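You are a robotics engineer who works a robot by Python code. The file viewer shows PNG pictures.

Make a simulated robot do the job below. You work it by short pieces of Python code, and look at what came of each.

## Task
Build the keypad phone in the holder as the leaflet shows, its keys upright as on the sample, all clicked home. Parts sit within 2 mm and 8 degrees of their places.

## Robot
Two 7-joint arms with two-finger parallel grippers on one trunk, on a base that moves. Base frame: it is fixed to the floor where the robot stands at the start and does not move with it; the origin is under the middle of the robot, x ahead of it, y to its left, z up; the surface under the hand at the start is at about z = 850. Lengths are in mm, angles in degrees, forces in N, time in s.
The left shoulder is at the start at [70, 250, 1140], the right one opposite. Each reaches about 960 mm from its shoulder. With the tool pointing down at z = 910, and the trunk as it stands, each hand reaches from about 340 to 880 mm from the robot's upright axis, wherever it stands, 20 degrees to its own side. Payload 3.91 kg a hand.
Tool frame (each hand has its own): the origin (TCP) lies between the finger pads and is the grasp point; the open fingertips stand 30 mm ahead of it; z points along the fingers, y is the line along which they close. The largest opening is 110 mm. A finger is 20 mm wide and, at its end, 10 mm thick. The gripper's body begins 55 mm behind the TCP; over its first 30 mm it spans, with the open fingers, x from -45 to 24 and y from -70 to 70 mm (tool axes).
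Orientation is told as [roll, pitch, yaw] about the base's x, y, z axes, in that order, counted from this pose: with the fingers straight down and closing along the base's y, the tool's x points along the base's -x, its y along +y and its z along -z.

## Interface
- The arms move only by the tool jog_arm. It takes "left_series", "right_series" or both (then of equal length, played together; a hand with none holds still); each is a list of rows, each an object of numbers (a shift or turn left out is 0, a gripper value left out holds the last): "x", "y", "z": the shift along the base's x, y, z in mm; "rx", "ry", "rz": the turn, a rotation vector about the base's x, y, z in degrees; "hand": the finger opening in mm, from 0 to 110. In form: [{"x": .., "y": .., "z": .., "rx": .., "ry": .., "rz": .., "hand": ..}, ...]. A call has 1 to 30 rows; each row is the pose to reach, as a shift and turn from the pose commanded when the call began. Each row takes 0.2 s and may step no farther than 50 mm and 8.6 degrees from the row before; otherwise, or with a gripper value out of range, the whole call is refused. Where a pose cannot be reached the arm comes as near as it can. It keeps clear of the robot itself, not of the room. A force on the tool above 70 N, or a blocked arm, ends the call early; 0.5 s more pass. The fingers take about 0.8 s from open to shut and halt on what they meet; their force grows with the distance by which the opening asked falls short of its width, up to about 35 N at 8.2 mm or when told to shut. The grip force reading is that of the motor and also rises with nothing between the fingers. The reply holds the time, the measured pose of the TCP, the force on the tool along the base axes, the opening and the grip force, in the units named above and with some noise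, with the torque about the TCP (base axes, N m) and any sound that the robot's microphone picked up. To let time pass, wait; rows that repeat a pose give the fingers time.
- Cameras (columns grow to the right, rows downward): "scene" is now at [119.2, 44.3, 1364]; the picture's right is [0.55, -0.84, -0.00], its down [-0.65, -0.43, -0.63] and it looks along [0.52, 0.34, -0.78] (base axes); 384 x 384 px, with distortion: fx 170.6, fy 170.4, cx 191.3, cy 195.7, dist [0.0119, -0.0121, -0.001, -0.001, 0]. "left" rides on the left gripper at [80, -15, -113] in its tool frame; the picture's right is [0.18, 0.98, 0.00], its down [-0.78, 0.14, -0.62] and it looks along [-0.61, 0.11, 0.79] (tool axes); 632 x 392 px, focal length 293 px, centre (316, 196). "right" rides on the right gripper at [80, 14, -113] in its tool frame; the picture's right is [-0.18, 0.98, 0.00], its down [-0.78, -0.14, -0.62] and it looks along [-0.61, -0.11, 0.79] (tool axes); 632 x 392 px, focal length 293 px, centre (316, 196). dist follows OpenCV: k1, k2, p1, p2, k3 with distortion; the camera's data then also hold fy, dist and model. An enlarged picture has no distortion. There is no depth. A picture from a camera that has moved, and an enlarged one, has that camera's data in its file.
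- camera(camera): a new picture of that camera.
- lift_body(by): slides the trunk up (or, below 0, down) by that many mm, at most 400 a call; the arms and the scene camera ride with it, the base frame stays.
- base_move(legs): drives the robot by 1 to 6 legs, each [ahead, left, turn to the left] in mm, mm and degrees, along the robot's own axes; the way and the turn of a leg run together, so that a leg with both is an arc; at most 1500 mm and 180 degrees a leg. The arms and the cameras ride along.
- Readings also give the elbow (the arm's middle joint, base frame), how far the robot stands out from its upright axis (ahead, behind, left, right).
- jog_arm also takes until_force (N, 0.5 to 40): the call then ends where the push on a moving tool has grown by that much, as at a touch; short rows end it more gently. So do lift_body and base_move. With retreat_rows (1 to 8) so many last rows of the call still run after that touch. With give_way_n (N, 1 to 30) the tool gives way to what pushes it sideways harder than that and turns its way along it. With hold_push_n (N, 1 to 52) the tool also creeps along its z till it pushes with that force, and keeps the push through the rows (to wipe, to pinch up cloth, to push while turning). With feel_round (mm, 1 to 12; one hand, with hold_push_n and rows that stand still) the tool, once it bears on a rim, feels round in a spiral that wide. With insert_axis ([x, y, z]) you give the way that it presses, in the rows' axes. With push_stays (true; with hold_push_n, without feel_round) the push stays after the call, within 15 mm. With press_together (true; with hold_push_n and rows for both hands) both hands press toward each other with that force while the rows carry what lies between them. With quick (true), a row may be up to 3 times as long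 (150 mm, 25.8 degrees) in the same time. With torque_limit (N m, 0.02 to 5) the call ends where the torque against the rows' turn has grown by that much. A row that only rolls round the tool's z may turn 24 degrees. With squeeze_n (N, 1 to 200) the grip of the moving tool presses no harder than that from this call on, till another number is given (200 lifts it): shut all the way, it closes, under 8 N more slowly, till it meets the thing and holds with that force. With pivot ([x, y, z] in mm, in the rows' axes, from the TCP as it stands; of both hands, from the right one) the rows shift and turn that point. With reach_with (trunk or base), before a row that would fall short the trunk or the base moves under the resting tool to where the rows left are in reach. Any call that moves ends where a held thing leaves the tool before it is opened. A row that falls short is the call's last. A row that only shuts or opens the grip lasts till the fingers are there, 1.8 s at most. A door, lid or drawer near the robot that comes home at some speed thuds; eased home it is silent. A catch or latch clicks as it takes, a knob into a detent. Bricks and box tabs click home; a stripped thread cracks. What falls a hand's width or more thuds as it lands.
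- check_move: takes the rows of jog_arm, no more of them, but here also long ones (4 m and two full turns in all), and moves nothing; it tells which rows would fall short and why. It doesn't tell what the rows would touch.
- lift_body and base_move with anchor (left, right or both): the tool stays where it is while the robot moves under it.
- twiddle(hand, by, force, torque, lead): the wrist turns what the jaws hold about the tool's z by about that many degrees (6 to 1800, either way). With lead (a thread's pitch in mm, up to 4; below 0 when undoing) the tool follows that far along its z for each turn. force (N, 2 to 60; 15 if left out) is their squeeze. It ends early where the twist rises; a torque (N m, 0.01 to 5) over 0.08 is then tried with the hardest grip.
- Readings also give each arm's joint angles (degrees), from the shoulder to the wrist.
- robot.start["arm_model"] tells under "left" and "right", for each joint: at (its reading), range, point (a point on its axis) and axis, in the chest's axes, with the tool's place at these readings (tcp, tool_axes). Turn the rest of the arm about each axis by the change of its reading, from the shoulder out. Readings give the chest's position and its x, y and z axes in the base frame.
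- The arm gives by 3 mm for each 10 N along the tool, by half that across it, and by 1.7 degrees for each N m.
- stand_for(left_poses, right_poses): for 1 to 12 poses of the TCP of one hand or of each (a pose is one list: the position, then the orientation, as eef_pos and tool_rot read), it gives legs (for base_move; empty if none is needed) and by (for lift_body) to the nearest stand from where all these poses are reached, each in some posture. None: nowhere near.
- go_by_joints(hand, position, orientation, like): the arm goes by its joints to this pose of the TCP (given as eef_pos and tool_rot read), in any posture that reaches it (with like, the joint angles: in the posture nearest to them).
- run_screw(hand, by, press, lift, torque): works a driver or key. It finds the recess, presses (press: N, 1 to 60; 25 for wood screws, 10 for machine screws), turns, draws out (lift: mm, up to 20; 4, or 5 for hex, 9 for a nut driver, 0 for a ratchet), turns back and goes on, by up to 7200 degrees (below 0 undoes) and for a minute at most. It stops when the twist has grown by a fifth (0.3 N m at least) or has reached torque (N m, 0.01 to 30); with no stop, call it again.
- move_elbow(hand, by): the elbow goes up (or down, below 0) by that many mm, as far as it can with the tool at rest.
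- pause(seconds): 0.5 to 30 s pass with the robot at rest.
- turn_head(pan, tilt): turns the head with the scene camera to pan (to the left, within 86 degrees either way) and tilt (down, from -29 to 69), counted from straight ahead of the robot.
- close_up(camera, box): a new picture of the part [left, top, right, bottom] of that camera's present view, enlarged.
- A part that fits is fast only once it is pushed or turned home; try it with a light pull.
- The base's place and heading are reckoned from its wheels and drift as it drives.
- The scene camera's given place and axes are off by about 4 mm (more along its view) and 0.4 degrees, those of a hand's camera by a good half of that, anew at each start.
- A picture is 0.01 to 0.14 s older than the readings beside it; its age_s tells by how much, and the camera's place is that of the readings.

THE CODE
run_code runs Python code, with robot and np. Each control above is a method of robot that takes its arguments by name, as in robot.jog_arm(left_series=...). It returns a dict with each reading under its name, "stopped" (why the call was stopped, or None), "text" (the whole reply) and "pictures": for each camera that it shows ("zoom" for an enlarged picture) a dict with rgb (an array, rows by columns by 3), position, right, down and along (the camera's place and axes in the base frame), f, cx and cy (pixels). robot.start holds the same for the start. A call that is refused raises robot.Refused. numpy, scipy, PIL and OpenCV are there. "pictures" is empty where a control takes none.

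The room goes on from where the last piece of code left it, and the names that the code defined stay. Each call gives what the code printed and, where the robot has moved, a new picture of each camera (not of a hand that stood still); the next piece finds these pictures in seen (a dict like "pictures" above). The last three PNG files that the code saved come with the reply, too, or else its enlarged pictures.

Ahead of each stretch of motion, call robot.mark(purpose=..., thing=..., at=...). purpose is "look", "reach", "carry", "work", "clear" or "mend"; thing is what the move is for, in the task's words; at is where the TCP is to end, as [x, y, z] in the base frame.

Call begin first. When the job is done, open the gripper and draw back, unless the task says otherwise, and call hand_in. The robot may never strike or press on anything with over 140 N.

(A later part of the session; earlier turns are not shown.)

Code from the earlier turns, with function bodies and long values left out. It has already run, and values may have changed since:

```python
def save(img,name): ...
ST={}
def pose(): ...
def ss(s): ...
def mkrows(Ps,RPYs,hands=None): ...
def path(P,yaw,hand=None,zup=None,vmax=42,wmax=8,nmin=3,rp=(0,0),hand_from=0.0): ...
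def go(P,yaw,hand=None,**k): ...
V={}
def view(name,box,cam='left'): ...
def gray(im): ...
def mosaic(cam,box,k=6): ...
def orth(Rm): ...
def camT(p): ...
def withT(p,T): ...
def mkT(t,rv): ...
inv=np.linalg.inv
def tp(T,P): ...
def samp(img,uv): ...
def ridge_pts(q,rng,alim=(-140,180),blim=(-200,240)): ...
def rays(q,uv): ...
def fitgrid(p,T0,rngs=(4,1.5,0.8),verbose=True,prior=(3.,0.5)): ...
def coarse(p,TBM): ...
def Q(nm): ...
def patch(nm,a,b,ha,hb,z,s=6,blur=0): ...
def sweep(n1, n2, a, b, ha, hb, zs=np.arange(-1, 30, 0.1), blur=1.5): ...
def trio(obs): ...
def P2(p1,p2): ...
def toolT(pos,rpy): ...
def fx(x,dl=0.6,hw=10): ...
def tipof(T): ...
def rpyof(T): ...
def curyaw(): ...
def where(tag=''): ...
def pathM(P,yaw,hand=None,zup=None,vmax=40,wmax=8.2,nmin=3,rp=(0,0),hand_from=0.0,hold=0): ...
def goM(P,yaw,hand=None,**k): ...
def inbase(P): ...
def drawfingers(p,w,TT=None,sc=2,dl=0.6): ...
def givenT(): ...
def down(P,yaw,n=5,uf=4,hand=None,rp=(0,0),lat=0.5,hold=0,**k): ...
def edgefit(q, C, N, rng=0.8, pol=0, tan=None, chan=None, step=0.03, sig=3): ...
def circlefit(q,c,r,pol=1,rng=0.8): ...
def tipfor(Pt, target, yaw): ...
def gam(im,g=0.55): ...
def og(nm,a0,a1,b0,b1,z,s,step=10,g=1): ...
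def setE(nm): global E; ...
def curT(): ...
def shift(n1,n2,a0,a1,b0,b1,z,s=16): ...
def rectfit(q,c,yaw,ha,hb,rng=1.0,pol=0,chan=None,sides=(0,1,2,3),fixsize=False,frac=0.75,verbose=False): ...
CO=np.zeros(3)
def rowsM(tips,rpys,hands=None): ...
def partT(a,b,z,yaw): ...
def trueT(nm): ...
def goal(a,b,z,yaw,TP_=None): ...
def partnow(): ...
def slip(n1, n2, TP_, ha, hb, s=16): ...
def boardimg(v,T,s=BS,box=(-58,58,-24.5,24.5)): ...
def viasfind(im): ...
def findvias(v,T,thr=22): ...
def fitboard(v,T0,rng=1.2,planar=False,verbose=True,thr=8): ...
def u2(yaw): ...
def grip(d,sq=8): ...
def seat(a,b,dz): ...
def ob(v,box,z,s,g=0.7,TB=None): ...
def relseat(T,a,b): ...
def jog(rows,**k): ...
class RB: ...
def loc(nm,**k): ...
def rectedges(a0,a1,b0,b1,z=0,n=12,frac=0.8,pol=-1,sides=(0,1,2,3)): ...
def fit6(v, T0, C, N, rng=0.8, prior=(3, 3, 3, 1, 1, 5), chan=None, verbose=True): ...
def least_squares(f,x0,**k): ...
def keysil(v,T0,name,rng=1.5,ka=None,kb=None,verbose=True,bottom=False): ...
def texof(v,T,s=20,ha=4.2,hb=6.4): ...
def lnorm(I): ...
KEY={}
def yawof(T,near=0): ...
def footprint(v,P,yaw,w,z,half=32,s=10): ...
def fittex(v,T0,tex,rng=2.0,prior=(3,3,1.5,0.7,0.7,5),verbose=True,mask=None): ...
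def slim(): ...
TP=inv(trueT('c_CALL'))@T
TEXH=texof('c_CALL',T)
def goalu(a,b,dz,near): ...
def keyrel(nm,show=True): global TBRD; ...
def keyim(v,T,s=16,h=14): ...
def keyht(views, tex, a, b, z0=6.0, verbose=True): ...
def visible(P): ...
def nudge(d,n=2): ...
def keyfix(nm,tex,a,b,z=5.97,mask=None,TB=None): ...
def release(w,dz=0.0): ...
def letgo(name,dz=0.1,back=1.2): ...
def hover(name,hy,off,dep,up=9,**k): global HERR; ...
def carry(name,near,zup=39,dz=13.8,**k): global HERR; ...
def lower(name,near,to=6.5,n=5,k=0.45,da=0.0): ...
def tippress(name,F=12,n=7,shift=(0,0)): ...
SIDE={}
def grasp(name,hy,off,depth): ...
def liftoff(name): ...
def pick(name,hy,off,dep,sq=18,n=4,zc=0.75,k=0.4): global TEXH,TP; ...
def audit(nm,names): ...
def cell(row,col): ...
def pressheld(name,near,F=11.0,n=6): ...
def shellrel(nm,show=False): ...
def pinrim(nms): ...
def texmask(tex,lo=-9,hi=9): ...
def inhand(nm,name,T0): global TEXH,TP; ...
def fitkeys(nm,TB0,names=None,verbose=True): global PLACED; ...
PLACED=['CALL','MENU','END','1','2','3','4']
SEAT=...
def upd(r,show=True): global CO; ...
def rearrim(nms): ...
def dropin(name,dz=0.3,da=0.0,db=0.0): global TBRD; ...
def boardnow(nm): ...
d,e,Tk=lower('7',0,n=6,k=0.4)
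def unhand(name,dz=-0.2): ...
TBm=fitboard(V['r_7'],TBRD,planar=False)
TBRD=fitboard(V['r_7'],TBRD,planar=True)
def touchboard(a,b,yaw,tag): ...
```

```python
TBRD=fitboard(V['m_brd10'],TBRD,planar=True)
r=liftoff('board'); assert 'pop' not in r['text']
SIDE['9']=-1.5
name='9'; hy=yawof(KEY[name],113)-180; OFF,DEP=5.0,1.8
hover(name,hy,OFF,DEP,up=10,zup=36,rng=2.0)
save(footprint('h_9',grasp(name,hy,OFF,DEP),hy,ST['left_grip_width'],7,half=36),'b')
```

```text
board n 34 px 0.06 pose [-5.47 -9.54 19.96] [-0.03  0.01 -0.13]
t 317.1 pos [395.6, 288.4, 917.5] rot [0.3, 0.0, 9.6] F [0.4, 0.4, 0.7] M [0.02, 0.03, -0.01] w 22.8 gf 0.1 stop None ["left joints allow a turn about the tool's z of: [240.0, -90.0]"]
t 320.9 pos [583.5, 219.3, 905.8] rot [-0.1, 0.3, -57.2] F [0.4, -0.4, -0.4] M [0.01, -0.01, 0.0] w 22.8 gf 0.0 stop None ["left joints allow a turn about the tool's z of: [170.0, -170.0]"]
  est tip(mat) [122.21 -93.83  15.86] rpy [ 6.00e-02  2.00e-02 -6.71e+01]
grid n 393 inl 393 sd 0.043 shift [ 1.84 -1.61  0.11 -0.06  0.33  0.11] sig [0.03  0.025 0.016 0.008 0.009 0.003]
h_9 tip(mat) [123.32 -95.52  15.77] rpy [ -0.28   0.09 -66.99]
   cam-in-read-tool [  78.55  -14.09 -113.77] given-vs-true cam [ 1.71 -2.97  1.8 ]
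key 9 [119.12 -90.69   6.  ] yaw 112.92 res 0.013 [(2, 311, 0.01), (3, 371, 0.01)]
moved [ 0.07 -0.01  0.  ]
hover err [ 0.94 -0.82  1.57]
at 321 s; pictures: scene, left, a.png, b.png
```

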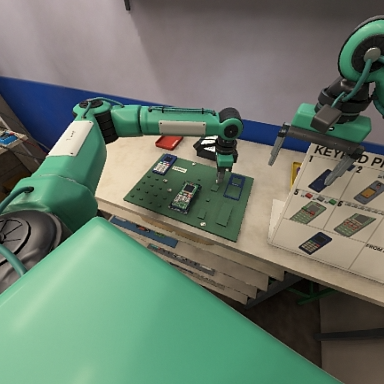

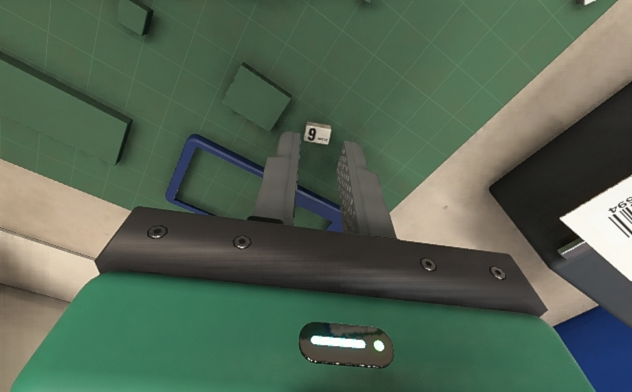

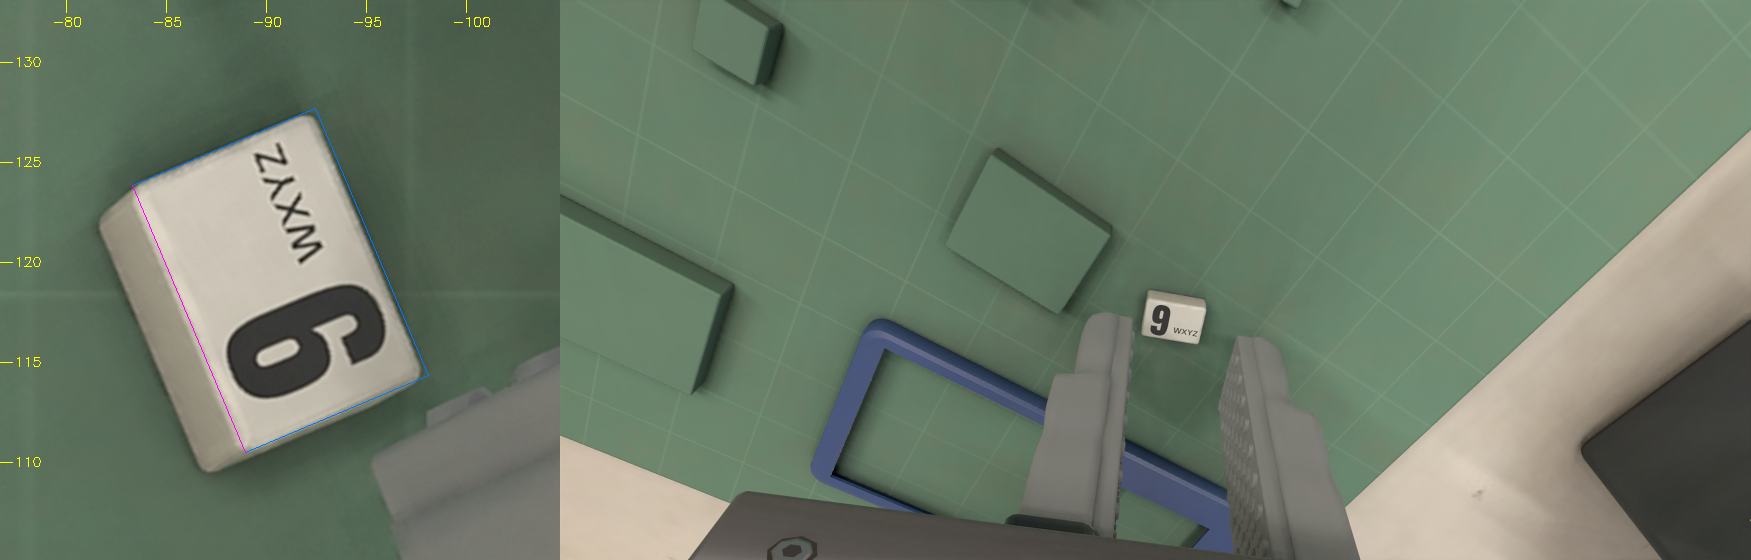

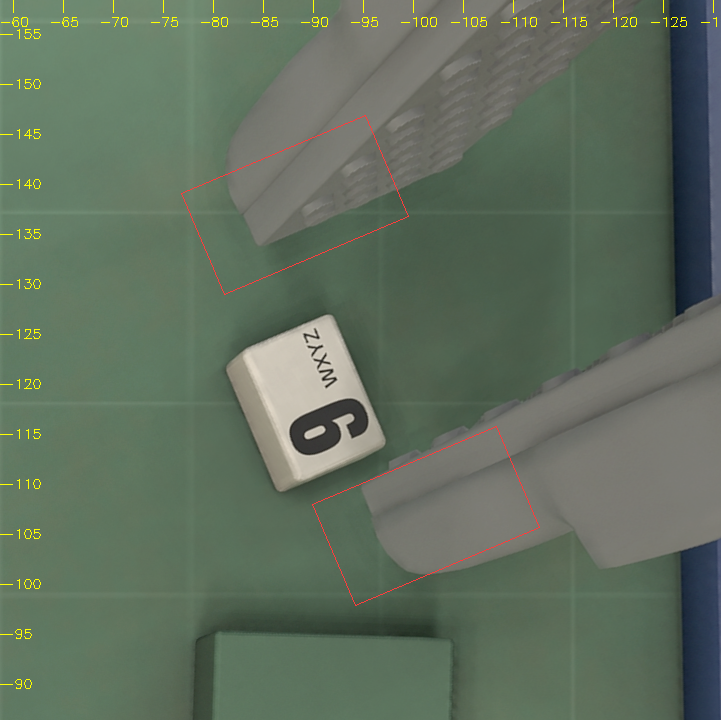

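```python
hy=yawof(KEY[name],113)-180
pick(name,hy,OFF,2.0,sq=9,k=0.4)
assert 13<ST['left_grip_width']<15 and 30-TP[2,3]>1.0
CELL=cell(3,2)
d,e,Tk=carry('9',-180,dz=14.6,zup=41)
T=inhand('s_9','9',trueT('s_9')@TP); relseat(T,*CELL)
audit('s_9',['4','5','6','1','2','3']); fitboard(V['s_9'],TBRD,planar=False)
```

```text
t 322.1 pos [582.6, 218.6, 893.5] rot [0.3, 0.2, -57.2] F [-0.2, 0.4, -0.5] M [0.02, 0.01, 0.02] w 22.8 gf 0.0 stop None ["left joints allow a turn about the tool's z of: [170.0, -170.0]"]
  est tip(mat) [122.51 -96.08   3.48] rpy [ 1.200e-01 -1.000e-02 -6.699e+01]
grid n 362 inl 362 sd 0.044 shift [-0.77  1.17  1.08  0.09 -0.    0.  ] sig [0.029 0.025 0.016 0.009 0.01  0.004]
g_9 tip(mat) [121.76 -94.68   4.45] rpy [  0.16   0.07 -66.99]
   cam-in-read-tool [  80.57  -14.36 -112.3 ] given-vs-true cam [ 1.5  -2.3  -0.72]
key 9 [119.11 -90.7    6.  ] yaw 112.88 res 0.009 [(2, 287, 0.0), (3, 305, 0.01)]
err [ 0.67 -0.04 -0.45]
t 323.2 pos [583.5, 218.1, 894.2] rot [0.1, 0.3, -57.1] F [-0.1, 0.7, -0.1] M [0.01, 0.01, 0.02] w 14.0 gf 10.1 stop None ["left joints allow a turn about the tool's z of: [170.0, -170.0]"]
grid n 363 inl 363 sd 0.043 shift [ 0.31  0.74 -1.53 -0.11 -0.01 -0.1 ] sig [0.028 0.024 0.016 0.008 0.009 0.004]
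c_9 tip(mat) [122.66 -94.96   3.76] rpy [ -0.08   0.07 -66.99]
   cam-in-read-tool [  80.02  -12.85 -112.31] given-vs-true cam [ 2.78 -2.96  0.81]
tex cc 0.996 pose [120.48 -89.91   6.27] [1.0000e-01 1.2000e-01 1.1314e+02]
in hand x 5.50 y -0.04 depth 2.50
t 328.1 pos [400.2, 257.3, 921.7] rot [0.5, 0.3, -170.4] F [-0.3, 0.1, -0.1] M [0.03, -0.02, 0.01] w 14.0 gf 9.0 stop None ['left_mean force: [-0.41, 0.0, 0.37]', 'right_mean force: [-0.24, 0.38, 0.07]', "left joints allow a turn about the tool's z of: [70.0, -270.0]"]
  est tip(mat) [-50.99 -25.16  31.13] rpy [  0.79   0.23 179.72]
grid n 393 inl 393 sd 0.043 shift [-0.79 -1.43  0.32  0.38  0.25  0.13] sig [0.034 0.021 0.018 0.004 0.011 0.002]
s_9 tip(mat) [-52.37 -25.78  31.68] rpy [ 4.0000e-01 -2.0000e-02  1.7984e+02]
   cam-in-read-tool [  81.64  -14.11 -113.1 ] given-vs-true cam [-0.64 -5.05  1.29]
hover err [-1.46  0.05 -0.37]
board n 30 px 0.15 pose [-5.55 -9.52 19.96] [-0.03  0.01 -0.11]
tex cc 0.972 pose [-46.74 -25.72  34.37] [-0.11  0.49 -0.08]
   part vs seat: d [-1.25  0.09 14.4 ] rot [-0.08  0.49  0.02]
   part vs seat: d [-1.38  0.07 14.21] rot [-0.35  0.2   0.07]
tex cc 0.967 pose [-46.67 -25.71  34.49] [-0.07  0.43 -0.1 ]
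in hand x 5.69 y -0.07 depth 2.82
   part vs seat: d [-1.18  0.11 14.52] rot [-0.04  0.42  0.  ]
    4 s_9 da 0.02 db -0.02 yaw -0.13 cc 0.997
    5 s_9 da 0.01 db -0.01 yaw -0.06 cc 0.993
    6 s_9 da 0.00 db -0.03 yaw 0.17 cc 0.996
    1 s_9 da -0.03 db -0.01 yaw 0.06 cc 0.996
    2 s_9 da -0.03 db -0.04 yaw -0.30 cc 0.995
    3 s_9 da -0.03 db -0.08 yaw -0.26 cc 0.994
board n 30 px 0.08 pose [-5.57 -9.52 19.92] [-0.05 -0.03 -0.1 ]
at 328 s; pictures: scene, left, a.png
```

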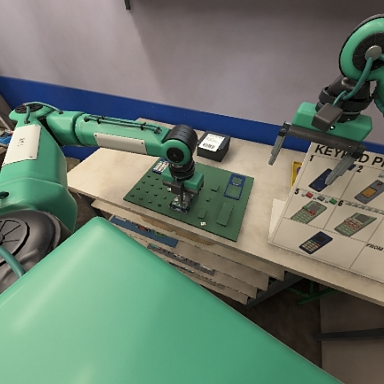

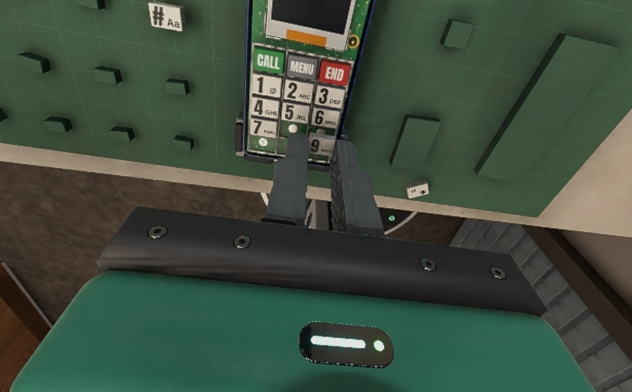

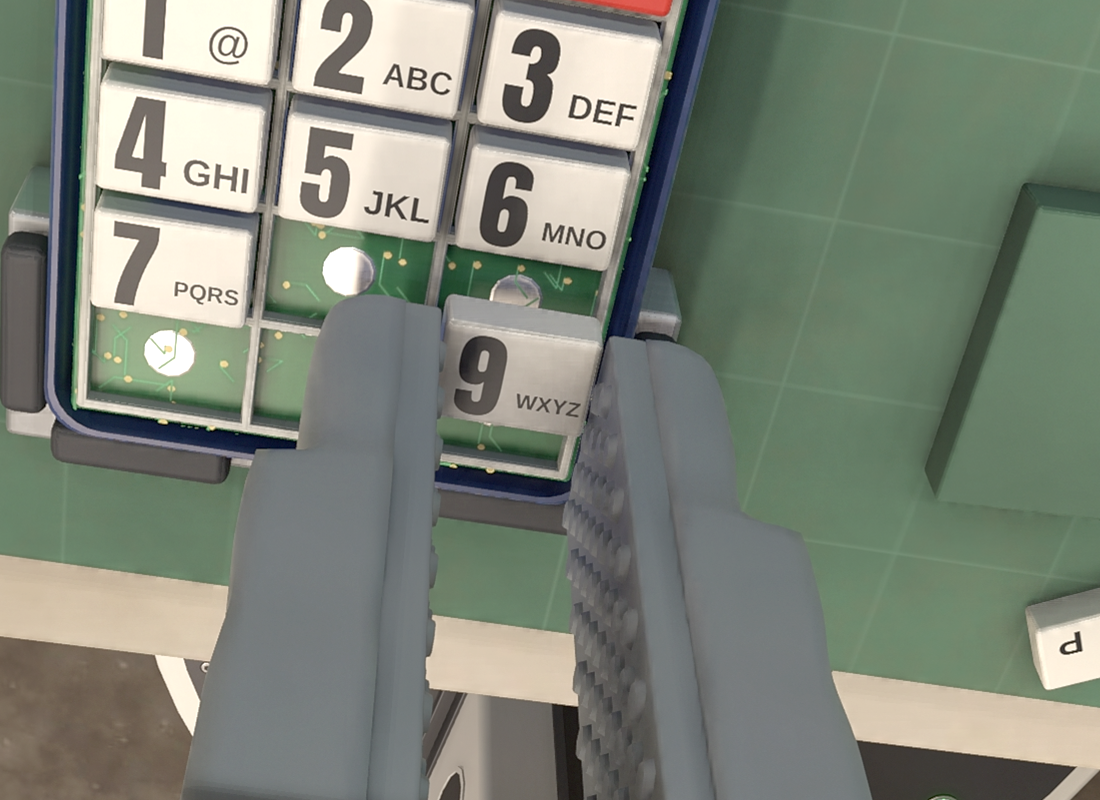

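```python
d,e,Tk=lower('9',-180,to=6.9,n=6,k=0.35)
print('tip in board',tp(inv(TBRD),tipof(curT())).round(2))
if d[2]<7.9 and np.abs(d[:2]).max()<0.6:
    if dropin('9',0.0):
        print(tippress('9',F=10.0,n=7,shift=(0.5,0))); fitboard(V['p_9'],TBRD,planar=False)
```

```text
t 329.8 pos [400.3, 257.4, 917.7] rot [0.6, 0.3, -170.4] F [1.5, -0.8, 1.5] M [-0.03, -0.01, -0.03] w 14.0 gf 9.4 stop stopped in row 6 (left hand): the force on the tool changed by as much as was asked; the commanded pose now lies on the row's line, as far along as the tool got ["left joints allow a turn about the tool's z of: [70.0, -270.0]", "stopped in row 6 (left hand): the force on the tool changed by as much as was asked; the commanded pose now lies on the row's line, as far along as the tool got"]
  est tip(mat) [-52.27 -25.75  27.68] rpy [ 5.0000e-01 -2.0000e-02  1.7984e+02]
grid n 382 inl 382 sd 0.040 shift [ 1.1   0.44 -1.26  0.05  0.    0.02] sig [0.03  0.02  0.017 0.004 0.01  0.002]
i_9 tip(mat) [-51.17 -25.2   26.41] rpy [ 4.5000e-01 -2.0000e-02  1.7986e+02]
   cam-in-read-tool [  81.33  -15.7  -111.85] given-vs-true cam [-2.01 -3.92  1.28]
board n 31 px 0.13 pose [-5.59 -9.37 19.96] [-0.03  0.01 -0.07]
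tex cc 1.000 pose [-45.49 -25.14  29.18] [-0.13  0.46 -0.08]
   part vs seat: d [0.02 0.56 9.21] rot [-0.1   0.45 -0.01]
   part vs seat: d [0.04 0.58 9.25] rot [-0.09  0.42 -0.02]
tip in board [-45.56 -15.88   6.44]
at 330 s; pictures: scene, left, a.png
```

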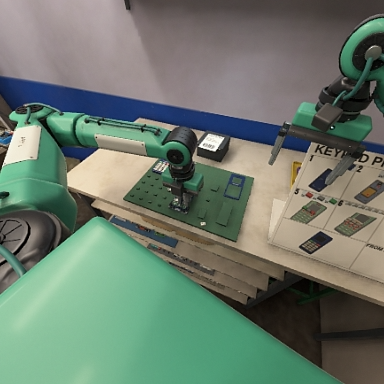

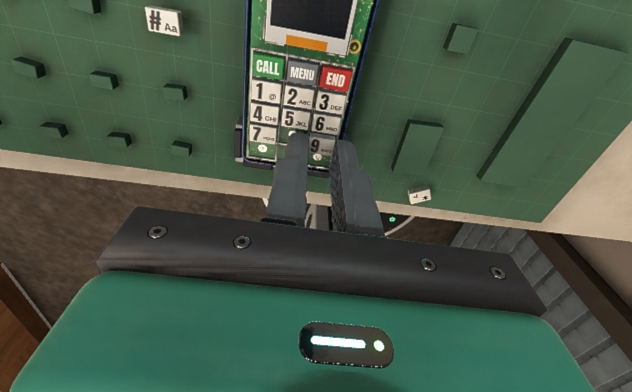

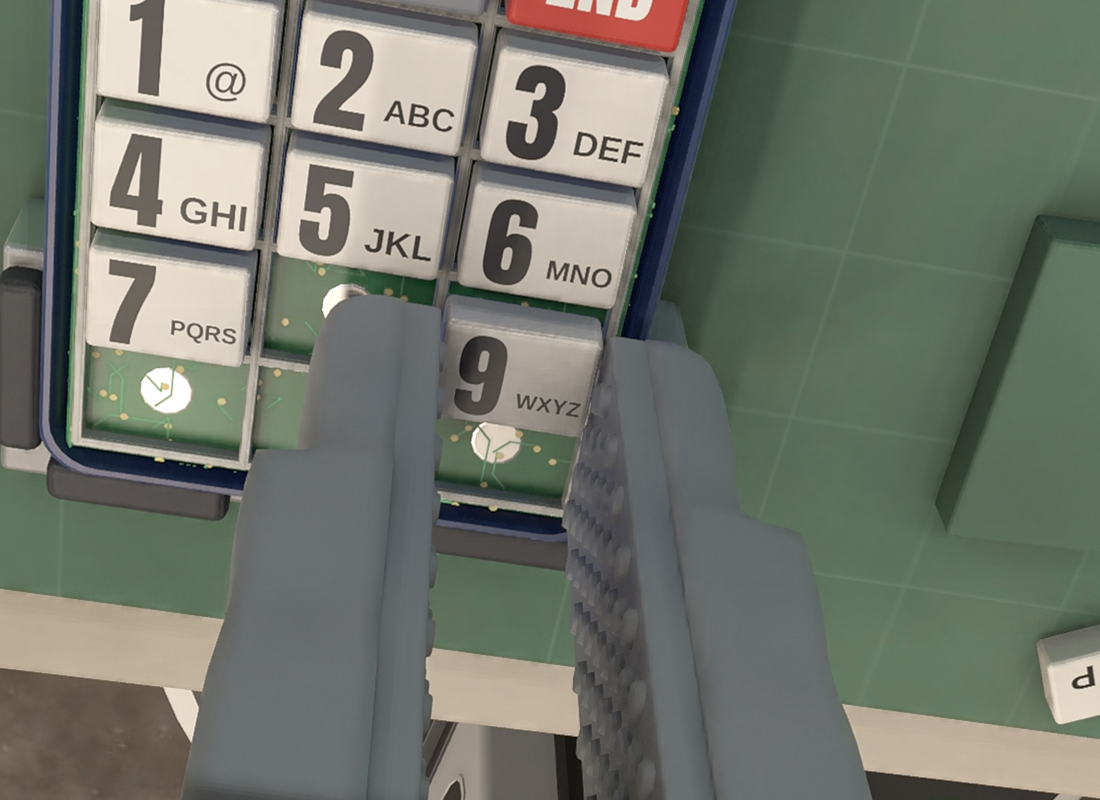

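```python
HERR=np.array([0,0.0,0.0])
d,e,Tk=lower('9',-180,to=6.9,n=4,k=0.0)
print('tip in board',tp(inv(TBRD),tipof(curT())).round(2))
if d[2]<7.9 and np.abs(d[:2]).max()<0.6:
    if dropin('9',0.0):
        print(tippress('9',F=10.0,n=7,shift=(0.5,0))); fitboard(V['p_9'],TBRD,planar=False)
```

```text
t 331.2 pos [402.3, 256.4, 914.7] rot [0.0, 0.5, -170.8] F [0.2, -0.2, 0.0] M [0.04, -0.01, -0.01] w 14.0 gf 9.6 stop stopped in row 5 (left hand): the force on the tool changed by as much as was asked; the commanded pose now lies on the row's line, as far along as the tool got ["left joints allow a turn about the tool's z of: [70.0, -270.0]", "stopped in row 5 (left hand): the force on the tool changed by as much as was asked; the commanded pose now lies on the row's line, as far along as the tool got"]
  est tip(mat) [-49.28 -26.2   23.39] rpy [-1.5000e-01  1.8000e-01  1.7946e+02]
grid n 383 inl 383 sd 0.042 shift [-2.25  0.22  1.41  0.   -0.07 -0.08] sig [0.031 0.02  0.017 0.004 0.01  0.002]
i_9 tip(mat) [-51.36 -25.87  24.7 ] rpy [-1.5000e-01  2.5000e-01  1.7938e+02]
   cam-in-read-tool [  79.63  -16.54 -111.61] given-vs-true cam [-1.43 -3.24 -0.38]
board n 32 px 0.18 pose [-5.59 -9.7  19.96] [-0.03  0.01 -0.06]
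tex cc 0.999 pose [-45.7  -25.88  27.51] [ 0.48  0.08 -0.56]
   part vs seat: d [-0.19  0.16  7.54] rot [ 0.51  0.07 -0.5 ]
   part vs seat: d [-0.17  0.16  7.57] rot [ 0.51  0.15 -0.5 ]
tip in board [-45.76 -16.22   4.73]
t 332.2 pos [402.3, 255.9, 914.7] rot [0.0, 0.4, -170.8] F [-0.9, 0.3, 0.3] M [-0.01, -0.02, 0.02] w 23.1 gf 0.1 stop None ['left_mean force: [0.44, 0.1, 0.15]', 'right_mean force: [-0.07, 0.05, 0.05]', "left joints allow a turn about the tool's z of: [70.0, -270.0]"]
grid n 374 inl 374 sd 0.044 shift [-0.03 -0.   -0.09 -0.04  0.    0.01] sig [0.033 0.023 0.018 0.005 0.011 0.003]
r_9 tip(mat) [-51.54 -26.49  24.62] rpy [-1.1000e-01  1.5000e-01  1.7939e+02]
   cam-in-read-tool [  79.57  -16.72 -111.55] given-vs-true cam [-1.47 -3.06 -0.35]
board n 29 px 0.12 pose [-5.57 -9.71 19.96] [-0.03  0.01 -0.04]
seated: da 0.18 db 0.09 top 7.76 rot [ 0.24  0.35 -0.48] cc 0.992
at 332 s; pictures: scene, left, a.png, b.png
```

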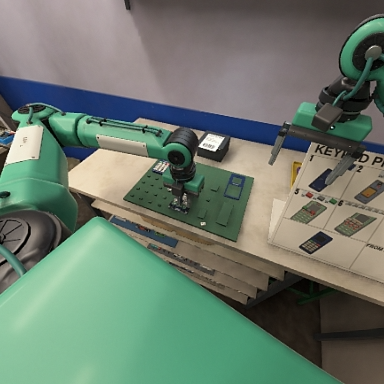

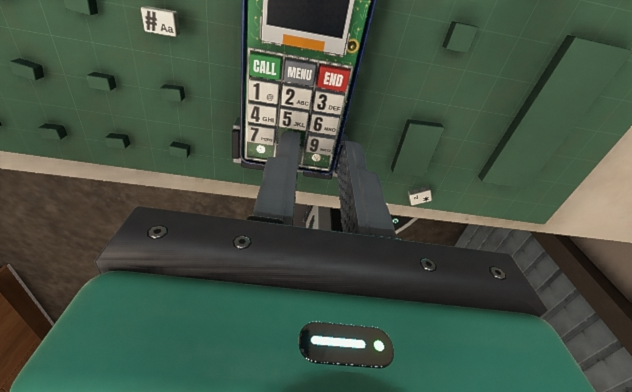

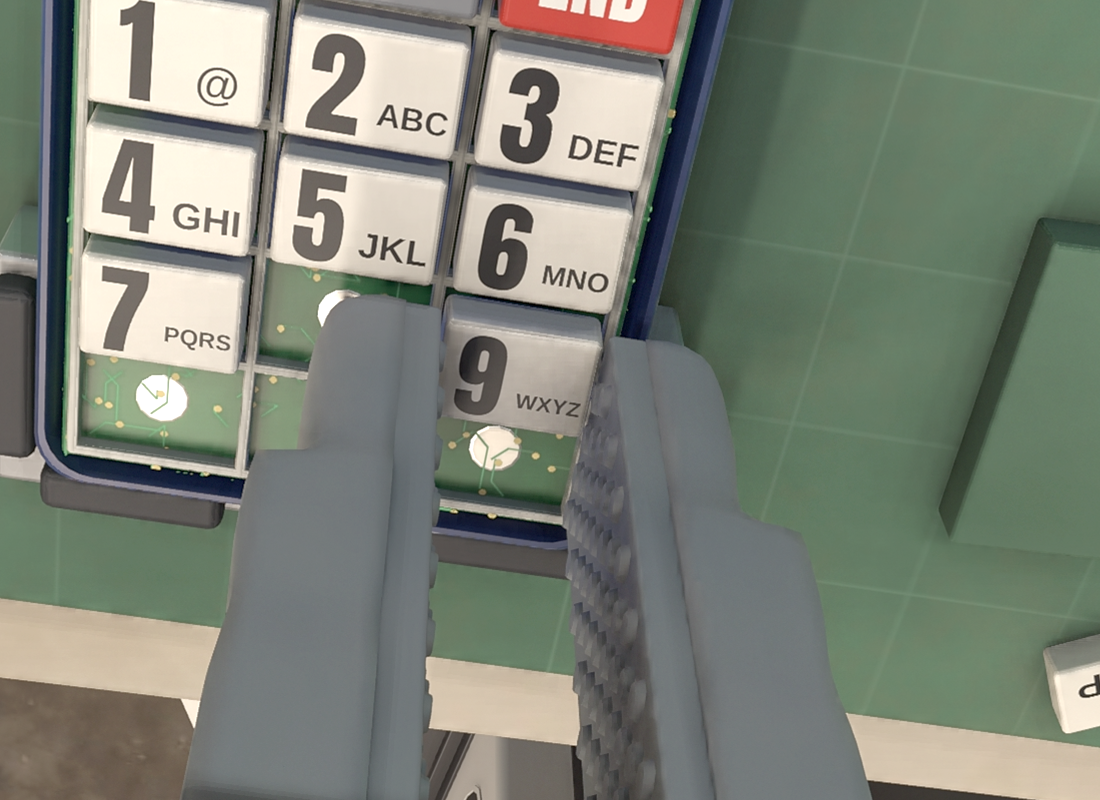

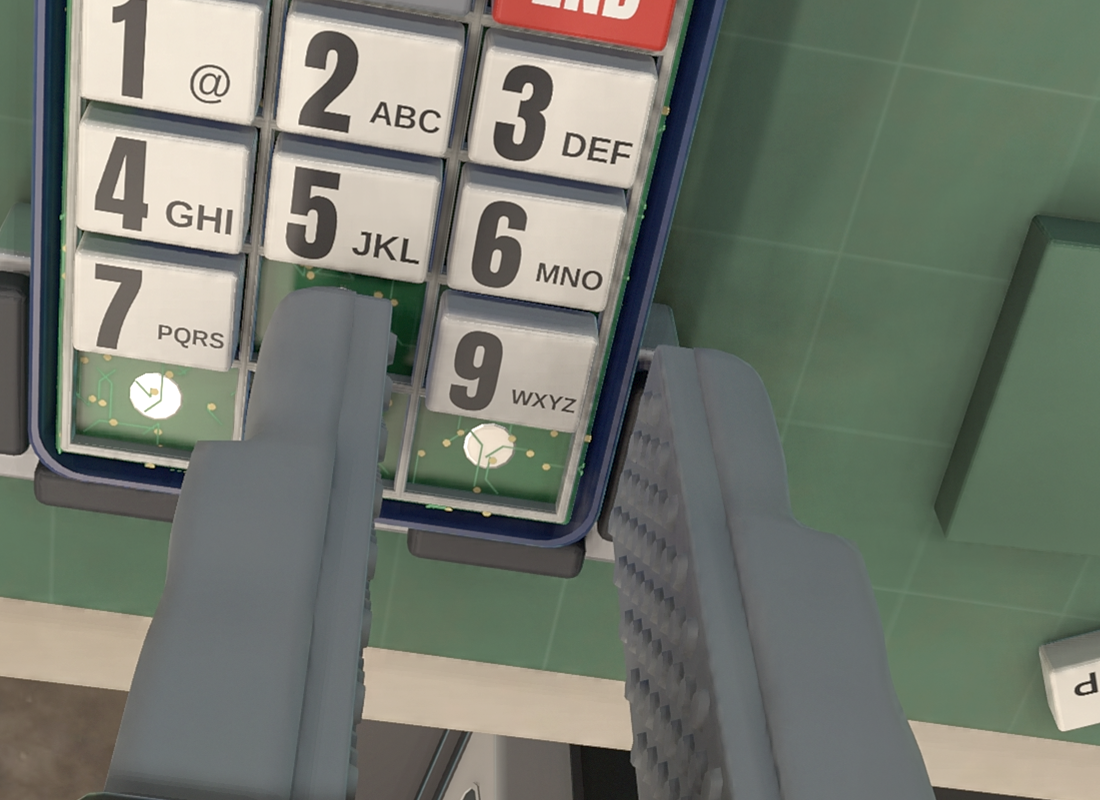

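```python
print(tippress('9',F=10.0,n=7,shift=(0.7,0.2))); fitboard(V['p_9'],TBRD,planar=False)
```

```text
t 334.5 pos [402.5, 256.8, 917.8] rot [0.1, 0.4, -170.8] F [-0.5, 0.0, -0.7] M [-0.02, -0.03, 0.02] w 0.0 gf 7.2 stop None ["left joints allow a turn about the tool's z of: [70.0, -270.0]"]
t 336.1 pos [402.7, 256.9, 914.5] rot [0.1, 0.6, -170.8] F [-1.3, 0.1, 11.7] M [0.01, 0.03, 0.03] w 0.0 gf 7.3 stop None ['left_mean force: [-1.2, 0.46, 7.54]', 'right_mean force: [-0.05, 0.26, -0.01]', "left joints allow a turn about the tool's z of: [70.0, -270.0]", 'heard: snap, pop']
grid n 390 inl 390 sd 0.041 shift [-0.1  -0.19  1.19  0.03 -0.04 -0.04] sig [0.03  0.02  0.017 0.004 0.01  0.002]
p_9 tip(mat) [-50.88 -25.67  25.55] rpy [-4.0000e-02  3.9000e-01  1.7935e+02]
   cam-in-read-tool [  79.67  -15.86 -113.5 ] given-vs-true cam [-1.29 -3.73  0.42]
tip in board [-45.3  -16.     5.58]
True
board n 29 px 0.06 pose [-5.43 -9.9  19.81] [ 0.   -0.07  0.05]
at 336 s; pictures: scene, left, a.png
```

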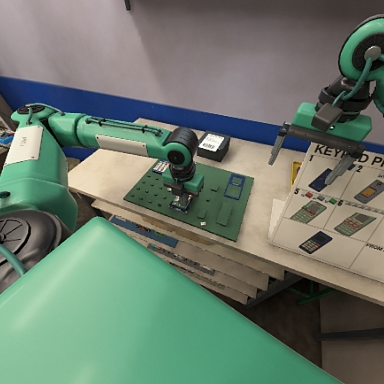

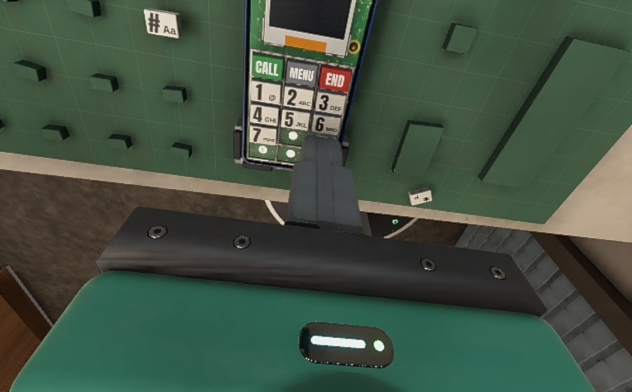

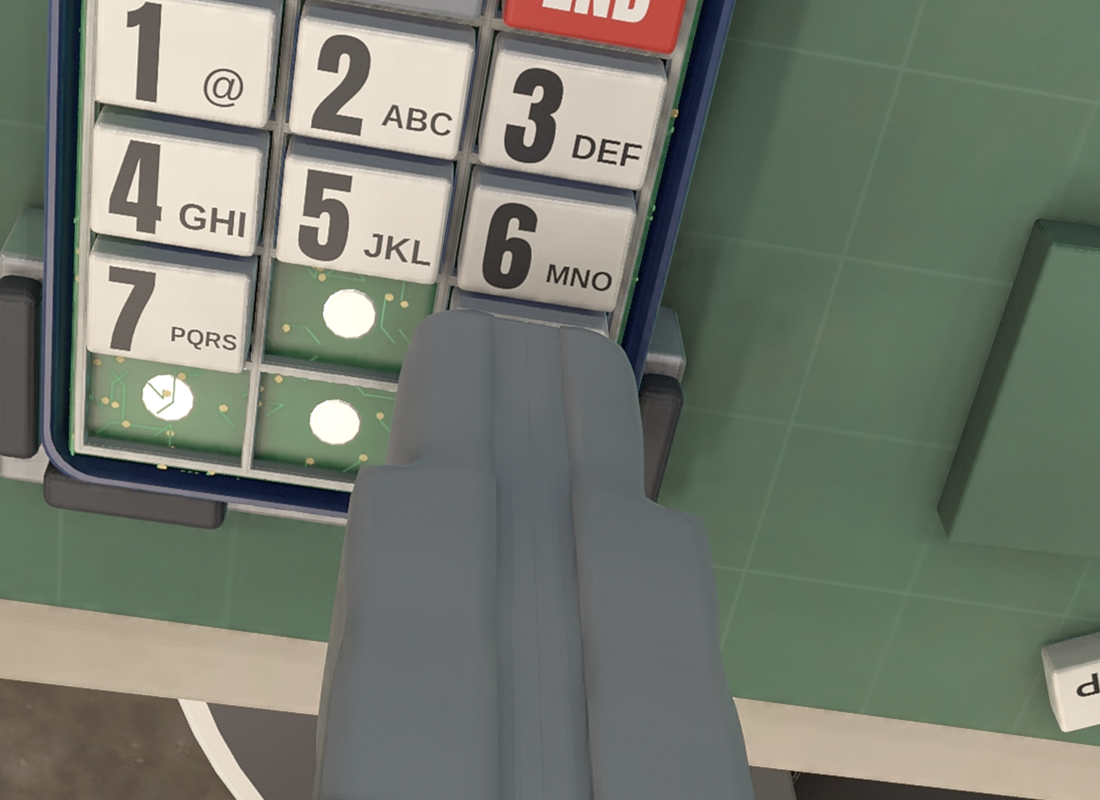

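```python
PLACED.append('9'); SEAT['9']=(0,0,-0.45)
TBRD=fitboard(V['p_9'],TBRD,planar=True)
def hopboard(a,b,tag):
    G=tp(TBRD,[a,b,2.1]); robot.mark(purpose='mend',thing='board',at=inbase(G))
    T0=curT(); p0=tipof(T0); r0=rpyof(T0); r1=np.array([0,0,r0[2]]); D=(G-p0)[:2]
    tips=[p0+[0,0,1.5],p0+[0,0,4],np.r_[p0[:2]+0.5*D,p0[2]+4.5],np.r_[G[:2],p0[2]+3.5],np.r_[G[:2],p0[2]+1.5]]
    r=upd(robot.jog_arm(left_series=rowsM(tips,[r0,r0,r1,r1,r1])))
    loc(tag+'a'); print('tip in board',tp(inv(TBRD),tipof(curT())).round(2))
    r=down(G+[0,0,-1.5],curyaw(),n=5,uf=3.0,lat=.4,hold=1)
    if 'snap' not in r['text']: r=upd(robot.jog_arm(left_series=[{}]*3,hold_push_n=5))
    loc(tag); TBm=fitboard(V[tag],TBRD,planar=False); print('tip in board',tp(inv(TBm),tipof(curT())).round(2))
    return r
r=hopboard(-57.8,-14,'m_brd11')
audit('m_brd11',['4','5','6','7','9'])
save(gam(V['m_brd11']['rgb'][400:1300,950:2150],0.7),'a')
```

```text
board n 29 px 0.42 pose [-5.39 -9.9  19.96] [-0.03  0.01  0.05]
t 337.4 pos [389.3, 257.0, 918.2] rot [0.1, 0.5, -170.8] F [0.0, -0.4, -0.7] M [0.01, -0.04, -0.01] w 0.0 gf 7.0 stop None ["left joints allow a turn about the tool's z of: [70.0, -270.0]"]
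grid n 353 inl 353 sd 0.041 shift [ 0.49  0.11 -1.83  0.02  0.01  0.01] sig [0.039 0.022 0.02  0.005 0.013 0.003]
m_brd11a tip(mat) [-63.65 -23.14  27.49] rpy [-6.0000e-02  2.7000e-01  1.7936e+02]
   cam-in-read-tool [  79.84  -15.7  -112.04] given-vs-true cam [-1.62 -4.01  0.71]
tip in board [-58.27 -13.18   7.52]
t 338.9 pos [390.1, 257.4, 912.7] rot [0.3, -0.1, -170.8] F [1.0, -0.1, -0.5] M [0.01, 0.02, 0.02] w 0.0 gf 6.9 stop stopped in row 5 (left hand): the force on the tool changed by as much as was asked; the commanded pose now lies on the row's line, as far along as the tool got ["left joints allow a turn about the tool's z of: [70.0, -270.0]", 'heard: snap', "stopped in row 5 (left hand): the force on the tool changed by as much as was asked; the commanded pose now lies on the row's line, as far along as the tool got"]
  est tip(mat) [-63.13 -22.96  21.98] rpy [ 1.4000e-01 -3.3000e-01  1.7937e+02]
grid n 348 inl 348 sd 0.043 shift [ 0.16 -0.85  0.16 -0.05 -0.06  0.01] sig [0.037 0.022 0.02  0.005 0.013 0.003]
m_brd11 tip(mat) [-62.81 -23.95  22.07] rpy [  0.19  -0.26 179.37]
   cam-in-read-tool [  80.29  -14.14 -111.32] given-vs-true cam [-1.34 -4.76 -0.13]
board n 23 px 0.09 pose [-5.44 -9.76 19.93] [ 0.01 -0.09 -0.  ]
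tip in board [-57.37 -14.19   2.23]
    4 m_brd11 da 0.01 db -0.02 yaw -0.14 cc 0.995
    5 m_brd11 da 0.00 db -0.00 yaw -0.06 cc 0.995
    6 m_brd11 da -0.01 db -0.03 yaw 0.15 cc 0.996
    7 m_brd11 da 0.02 db 0.02 yaw 0.12 cc 0.995
    9 m_brd11 da 0.03 db -0.04 yaw -0.41 cc 0.997
at 339 s; pictures: scene, left, a.png
```

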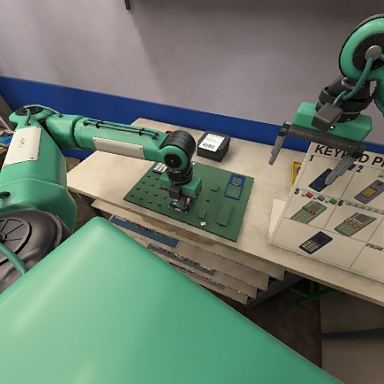

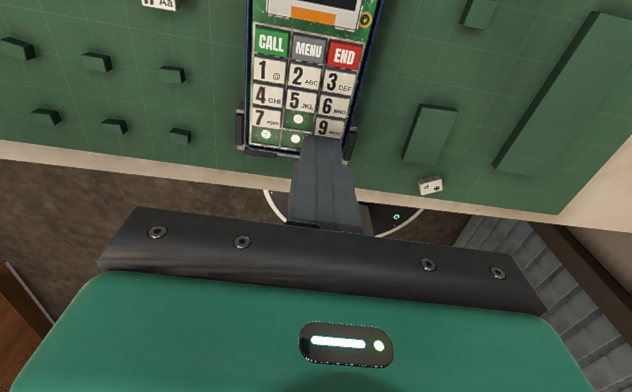

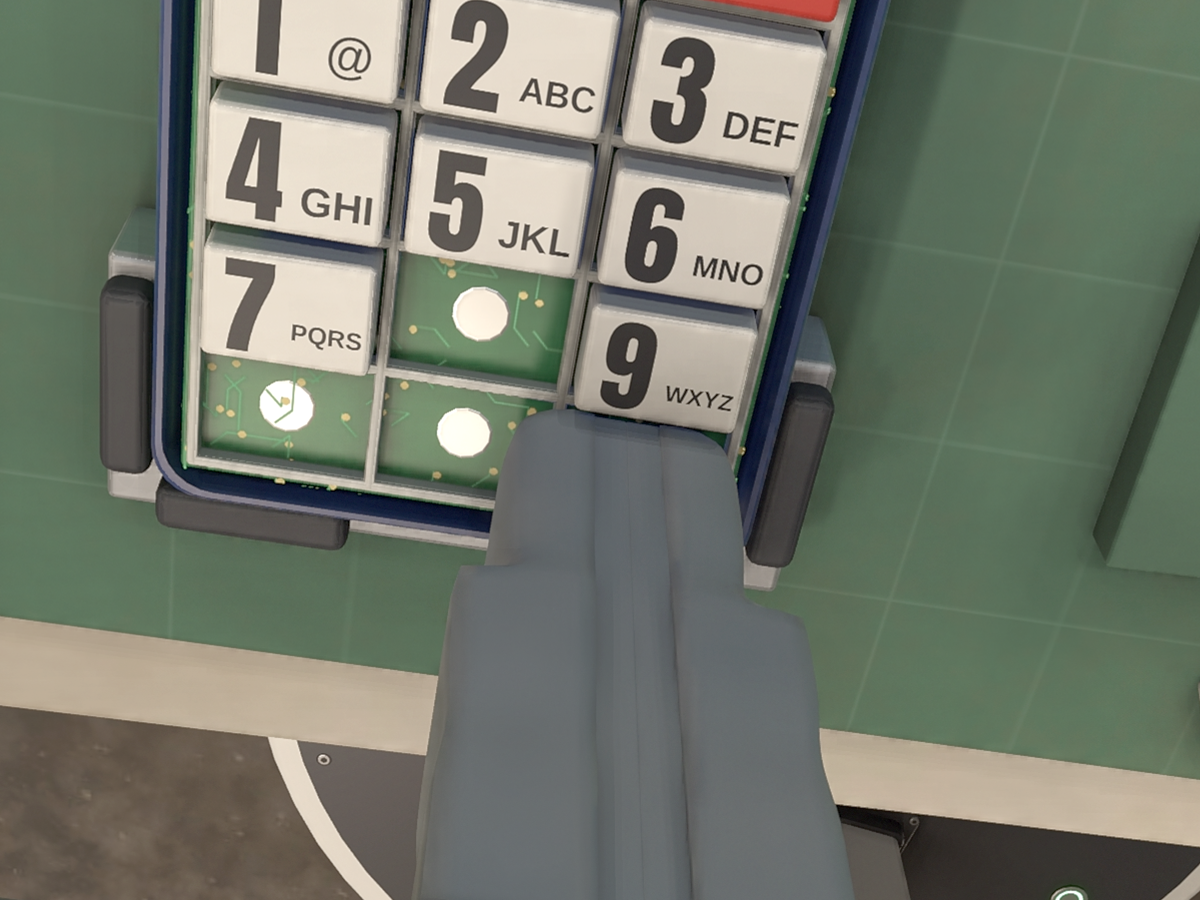

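```python
def boardnow(nm):
    try:
        T=fitboard(V[nm],TBRD,planar=True)
    except Exception as ex: T=TBRD; print('no via fit')
    Tk=fitkeys(nm,T)
    return T if Tk is None else Tk
def keyrel(nm,show=True):
    global TBRD
    TBRD=boardnow(nm)
    Tk,cc=fittex(nm,trueT(nm)@TP,TEXH,prior=(1,1,.5,.7,.7,3))
    d,e=relseat(Tk,*CELL); relseat(trueT(nm)@TP,*CELL)
    if show: save(gam(V[nm]['rgb'][500:1300,1050:2150],0.7),'a')
    return d,e,Tk
TBRD=boardnow('m_brd11')
def liftoff(name,h=5):
    robot.mark(purpose='clear',thing=name if name=='board' else name+' key',at=inbase(tipof(curT())+[0,0,h]))
    T0=curT(); p0=tipof(T0); r0=rpyof(T0)
    return upd(robot.jog_arm(left_series=rowsM([p0+[0,0,0.3*h],p0+[0,0,h]],[r0]*2)))
r=liftoff('board',7); assert 'pop' not in r['text']
name='8'; hy=yawof(KEY[name],0)-180; OFF,DEP=3.5,1.35
hover(name,hy,OFF,DEP,zup=38,hand=22,hand_from=0.25)
assert 'heard' not in ST['text']
hy=yawof(KEY[name],0)-180
pick(name,hy,OFF,DEP,sq=8)
```

```text
board n 23 px 0.12 pose [-5.4  -9.76 19.96] [-0.03  0.01  0.  ]
keys ['CALL', 'MENU', 'END', '1', '2', '3', '4', '6', '5', '7', '9'] pose [-5.42 -9.77 19.96] yaw 0.01 res 0.05
t 339.6 pos [390.6, 256.2, 919.6] rot [0.3, 0.0, -170.8] F [0.4, -0.4, -1.3] M [0.03, -0.04, 0.02] w 0.0 gf 7.7 stop None ["left joints allow a turn about the tool's z of: [70.0, -270.0]"]
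t 342.0 pos [463.5, 393.4, 910.7] rot [-0.3, 0.0, -178.2] F [0.3, -0.1, 0.2] M [0.01, 0.0, -0.01] w 22.0 gf 0.1 stop None ["left joints allow a turn about the tool's z of: [30.0, -300.0]"]
  est tip(mat) [32.79 97.84 20.04] rpy [ -0.39  -0.18 171.97]
grid n 366 inl 366 sd 0.040 shift [-0.8   1.16  0.43  0.04  0.16 -0.12] sig [0.024 0.02  0.02  0.005 0.009 0.003]
h_8 tip(mat) [31.58 99.28 20.69] rpy [ -0.41  -0.34 171.85]
   cam-in-read-tool [  79.64  -16.6  -112.71] given-vs-true cam [-1.2  -3.17  1.2 ]
key 8 [34.84 96.88 13.  ] yaw -8.13 res 0.007 [(2, 401, 0.0), (3, 314, 0.0)]
moved [-0. -0.  0.]
hover err [0.2  1.91 0.04]
t 343.1 pos [462.4, 391.9, 901.7] rot [0.2, 0.2, -178.3] F [0.3, 0.3, 0.2] M [-0.03, 0.01, 0.0] w 22.0 gf 0.0 stop None ["left joints allow a turn about the tool's z of: [30.0, -300.0]"]
  est tip(mat) [30.25 97.75 11.7 ] rpy [ 9.0000e-02 -1.4000e-01  1.7175e+02]
grid n 343 inl 343 sd 0.045 shift [ 0.7  -0.27  0.26  0.06 -0.14  0.09] sig [0.027 0.024 0.023 0.006 0.01  0.004]
g_8 tip(mat) [31.33 97.51 11.74] rpy [ 1.0000e-02 -1.0000e-02  1.7184e+02]
   cam-in-read-tool [  79.92  -15.95 -113.78] given-vs-true cam [-1.65 -3.63  1.99]
key 8 [34.85 96.86 13.  ] yaw -8.04 res 0.011 [(2, 359, 0.0), (3, 240, 0.01)]
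err [ 0.06 -0.15 -0.09]
t 344.2 pos [462.4, 392.0, 901.2] rot [0.2, 0.3, -178.3] F [-0.6, 0.0, 0.3] M [0.01, 0.05, -0.05] w 14.0 gf 9.6 stop None ['left_mean force: [-0.07, 0.05, 0.05]', 'right_mean force: [-0.12, -0.06, 0.04]', "left joints allow a turn about the tool's z of: [30.0, -300.0]"]
grid n 348 inl 348 sd 0.046 shift [ 0.06 -0.01 -0.04 -0.01  0.04  0.01] sig [0.028 0.024 0.023 0.006 0.01  0.004]
c_8 tip(mat) [31.35 97.54 11.26] rpy [3.0000e-02 6.0000e-02 1.7185e+02]
   cam-in-read-tool [  80.02  -15.95 -113.74] given-vs-true cam [-1.6  -3.63  1.99]
tex cc 0.996 pose [34.93 97.03 12.96] [ 0.11  0.13 -7.96]
in hand x 3.62 y -0.00 depth 1.70
at 344 s; pictures: scene, left, a.png
```

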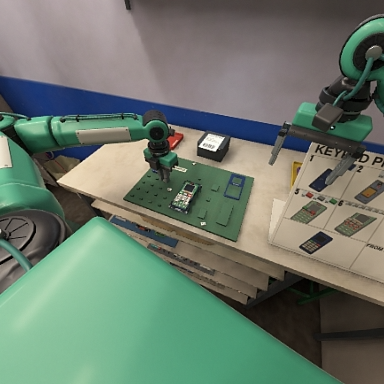

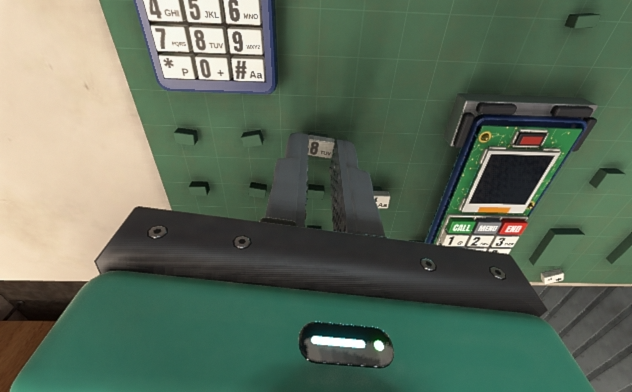

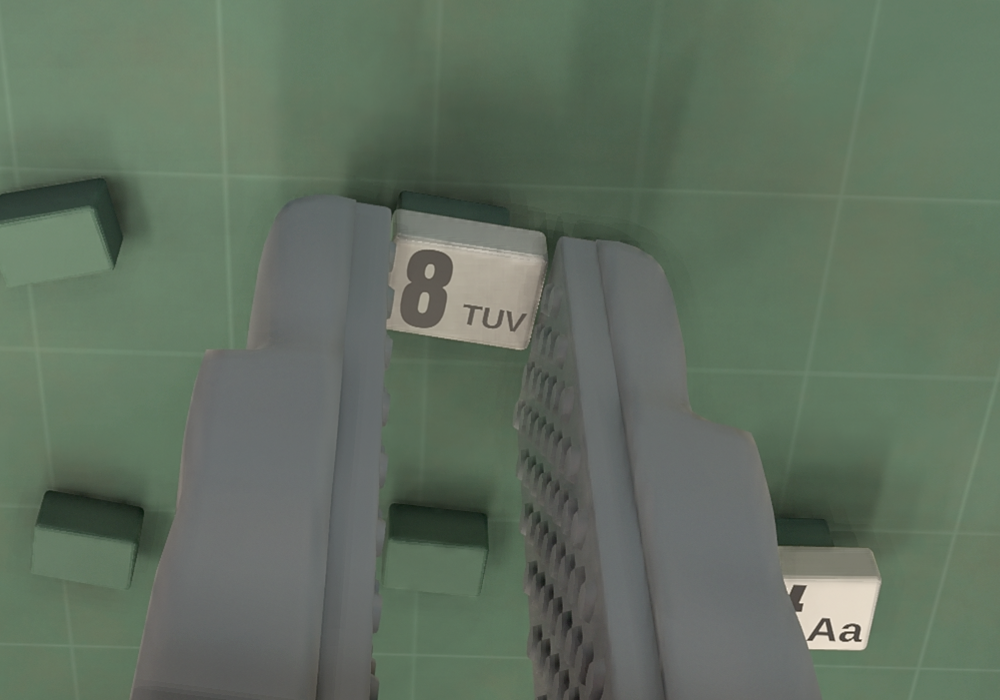

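```python
CELL=cell(3,1)
d,e,Tk=carry('8',-180,dz=14.8,zup=41)
assert np.abs(d[:2]).max()<2.5 and 'heard' not in ST['text']
d,e,Tk=lower('8',-180,to=7.55,n=6,k=0.4)
print('tip in board',tp(inv(TBRD),tipof(curT())).round(2))
```

```text
t 346.4 pos [402.4, 273.0, 923.9] rot [0.2, 0.5, -170.3] F [0.3, 0.1, -0.7] M [0.0, 0.0, 0.0] w 14.0 gf 9.3 stop None ['left_mean force: [0.26, -0.17, -0.31]', 'right_mean force: [-0.1, 0.22, 0.14]', "left joints allow a turn about the tool's z of: [70.0, -270.0]"]
  est tip(mat) [-47.91  -9.5   33.88] rpy [ -0.     0.28 179.85]
grid n 429 inl 429 sd 0.043 shift [-0.13 -1.02 -0.79 -0.03 -0.01 -0.11] sig [0.03  0.02  0.016 0.004 0.01  0.002]
s_8 tip(mat) [-48.05 -10.45  33.1 ] rpy [3.0000e-02 2.9000e-01 1.7974e+02]
   cam-in-read-tool [  80.24  -15.18 -112.26] given-vs-true cam [-1.18 -3.59  1.05]
hover err [ 0.88 -0.69  0.04]
board n 25 px 0.15 pose [-5.41 -9.78 19.96] [-0.03  0.01  0.  ]
keys ['CALL', 'MENU', 'END', '1', '2', '3', '4', '6', '5'] pose [-5.43 -9.78 19.96] yaw 0.01 res 0.04
tex cc 0.984 pose [-44.42 -10.46  34.87] [ 0.02 -0.34  0.02]
   part vs seat: d [ 0.92 -0.68 14.91] rot [ 0.05 -0.34  0.01]
   part vs seat: d [ 0.9  -0.68 14.85] rot [ 0.14 -0.1  -0.08]
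t 347.9 pos [401.5, 272.6, 916.4] rot [0.4, 0.0, -170.5] F [-0.5, -0.2, -0.7] M [0.0, -0.05, -0.02] w 14.0 gf 9.8 stop None ["left joints allow a turn about the tool's z of: [70.0, -270.0]"]
  est tip(mat) [-49.3  -10.77  25.6 ] rpy [  0.23  -0.21 179.54]
grid n 413 inl 413 sd 0.043 shift [-0.05  0.74  0.75 -0.07  0.01  0.18] sig [0.031 0.021 0.017 0.004 0.01  0.003]
i_8 tip(mat) [-49.33 -10.49  26.39] rpy [  0.3   -0.22 179.73]
   cam-in-read-tool [  80.21  -16.21 -113.12] given-vs-true cam [-1.15 -3.31  1.18]
board n 21 px 0.14 pose [-5.54 -9.97 19.96] [-0.03  0.01  0.11]
keys ['CALL', 'MENU', 'END', '1', '2', '3', '4', '6', '5'] pose [-5.56 -9.97 19.96] yaw 0.12 res 0.03
tex cc 0.979 pose [-45.41 -10.48  28.14] [-0.27 -0.32  0.01]
   part vs seat: d [ 0.06 -0.43  8.18] rot [-0.24 -0.32 -0.11]
   part vs seat: d [-0.23 -0.44  8.11] rot [-0.14  0.41 -0.2 ]
tip in board [-43.77  -0.42   6.42]
at 348 s; pictures: scene, left, a.png
```

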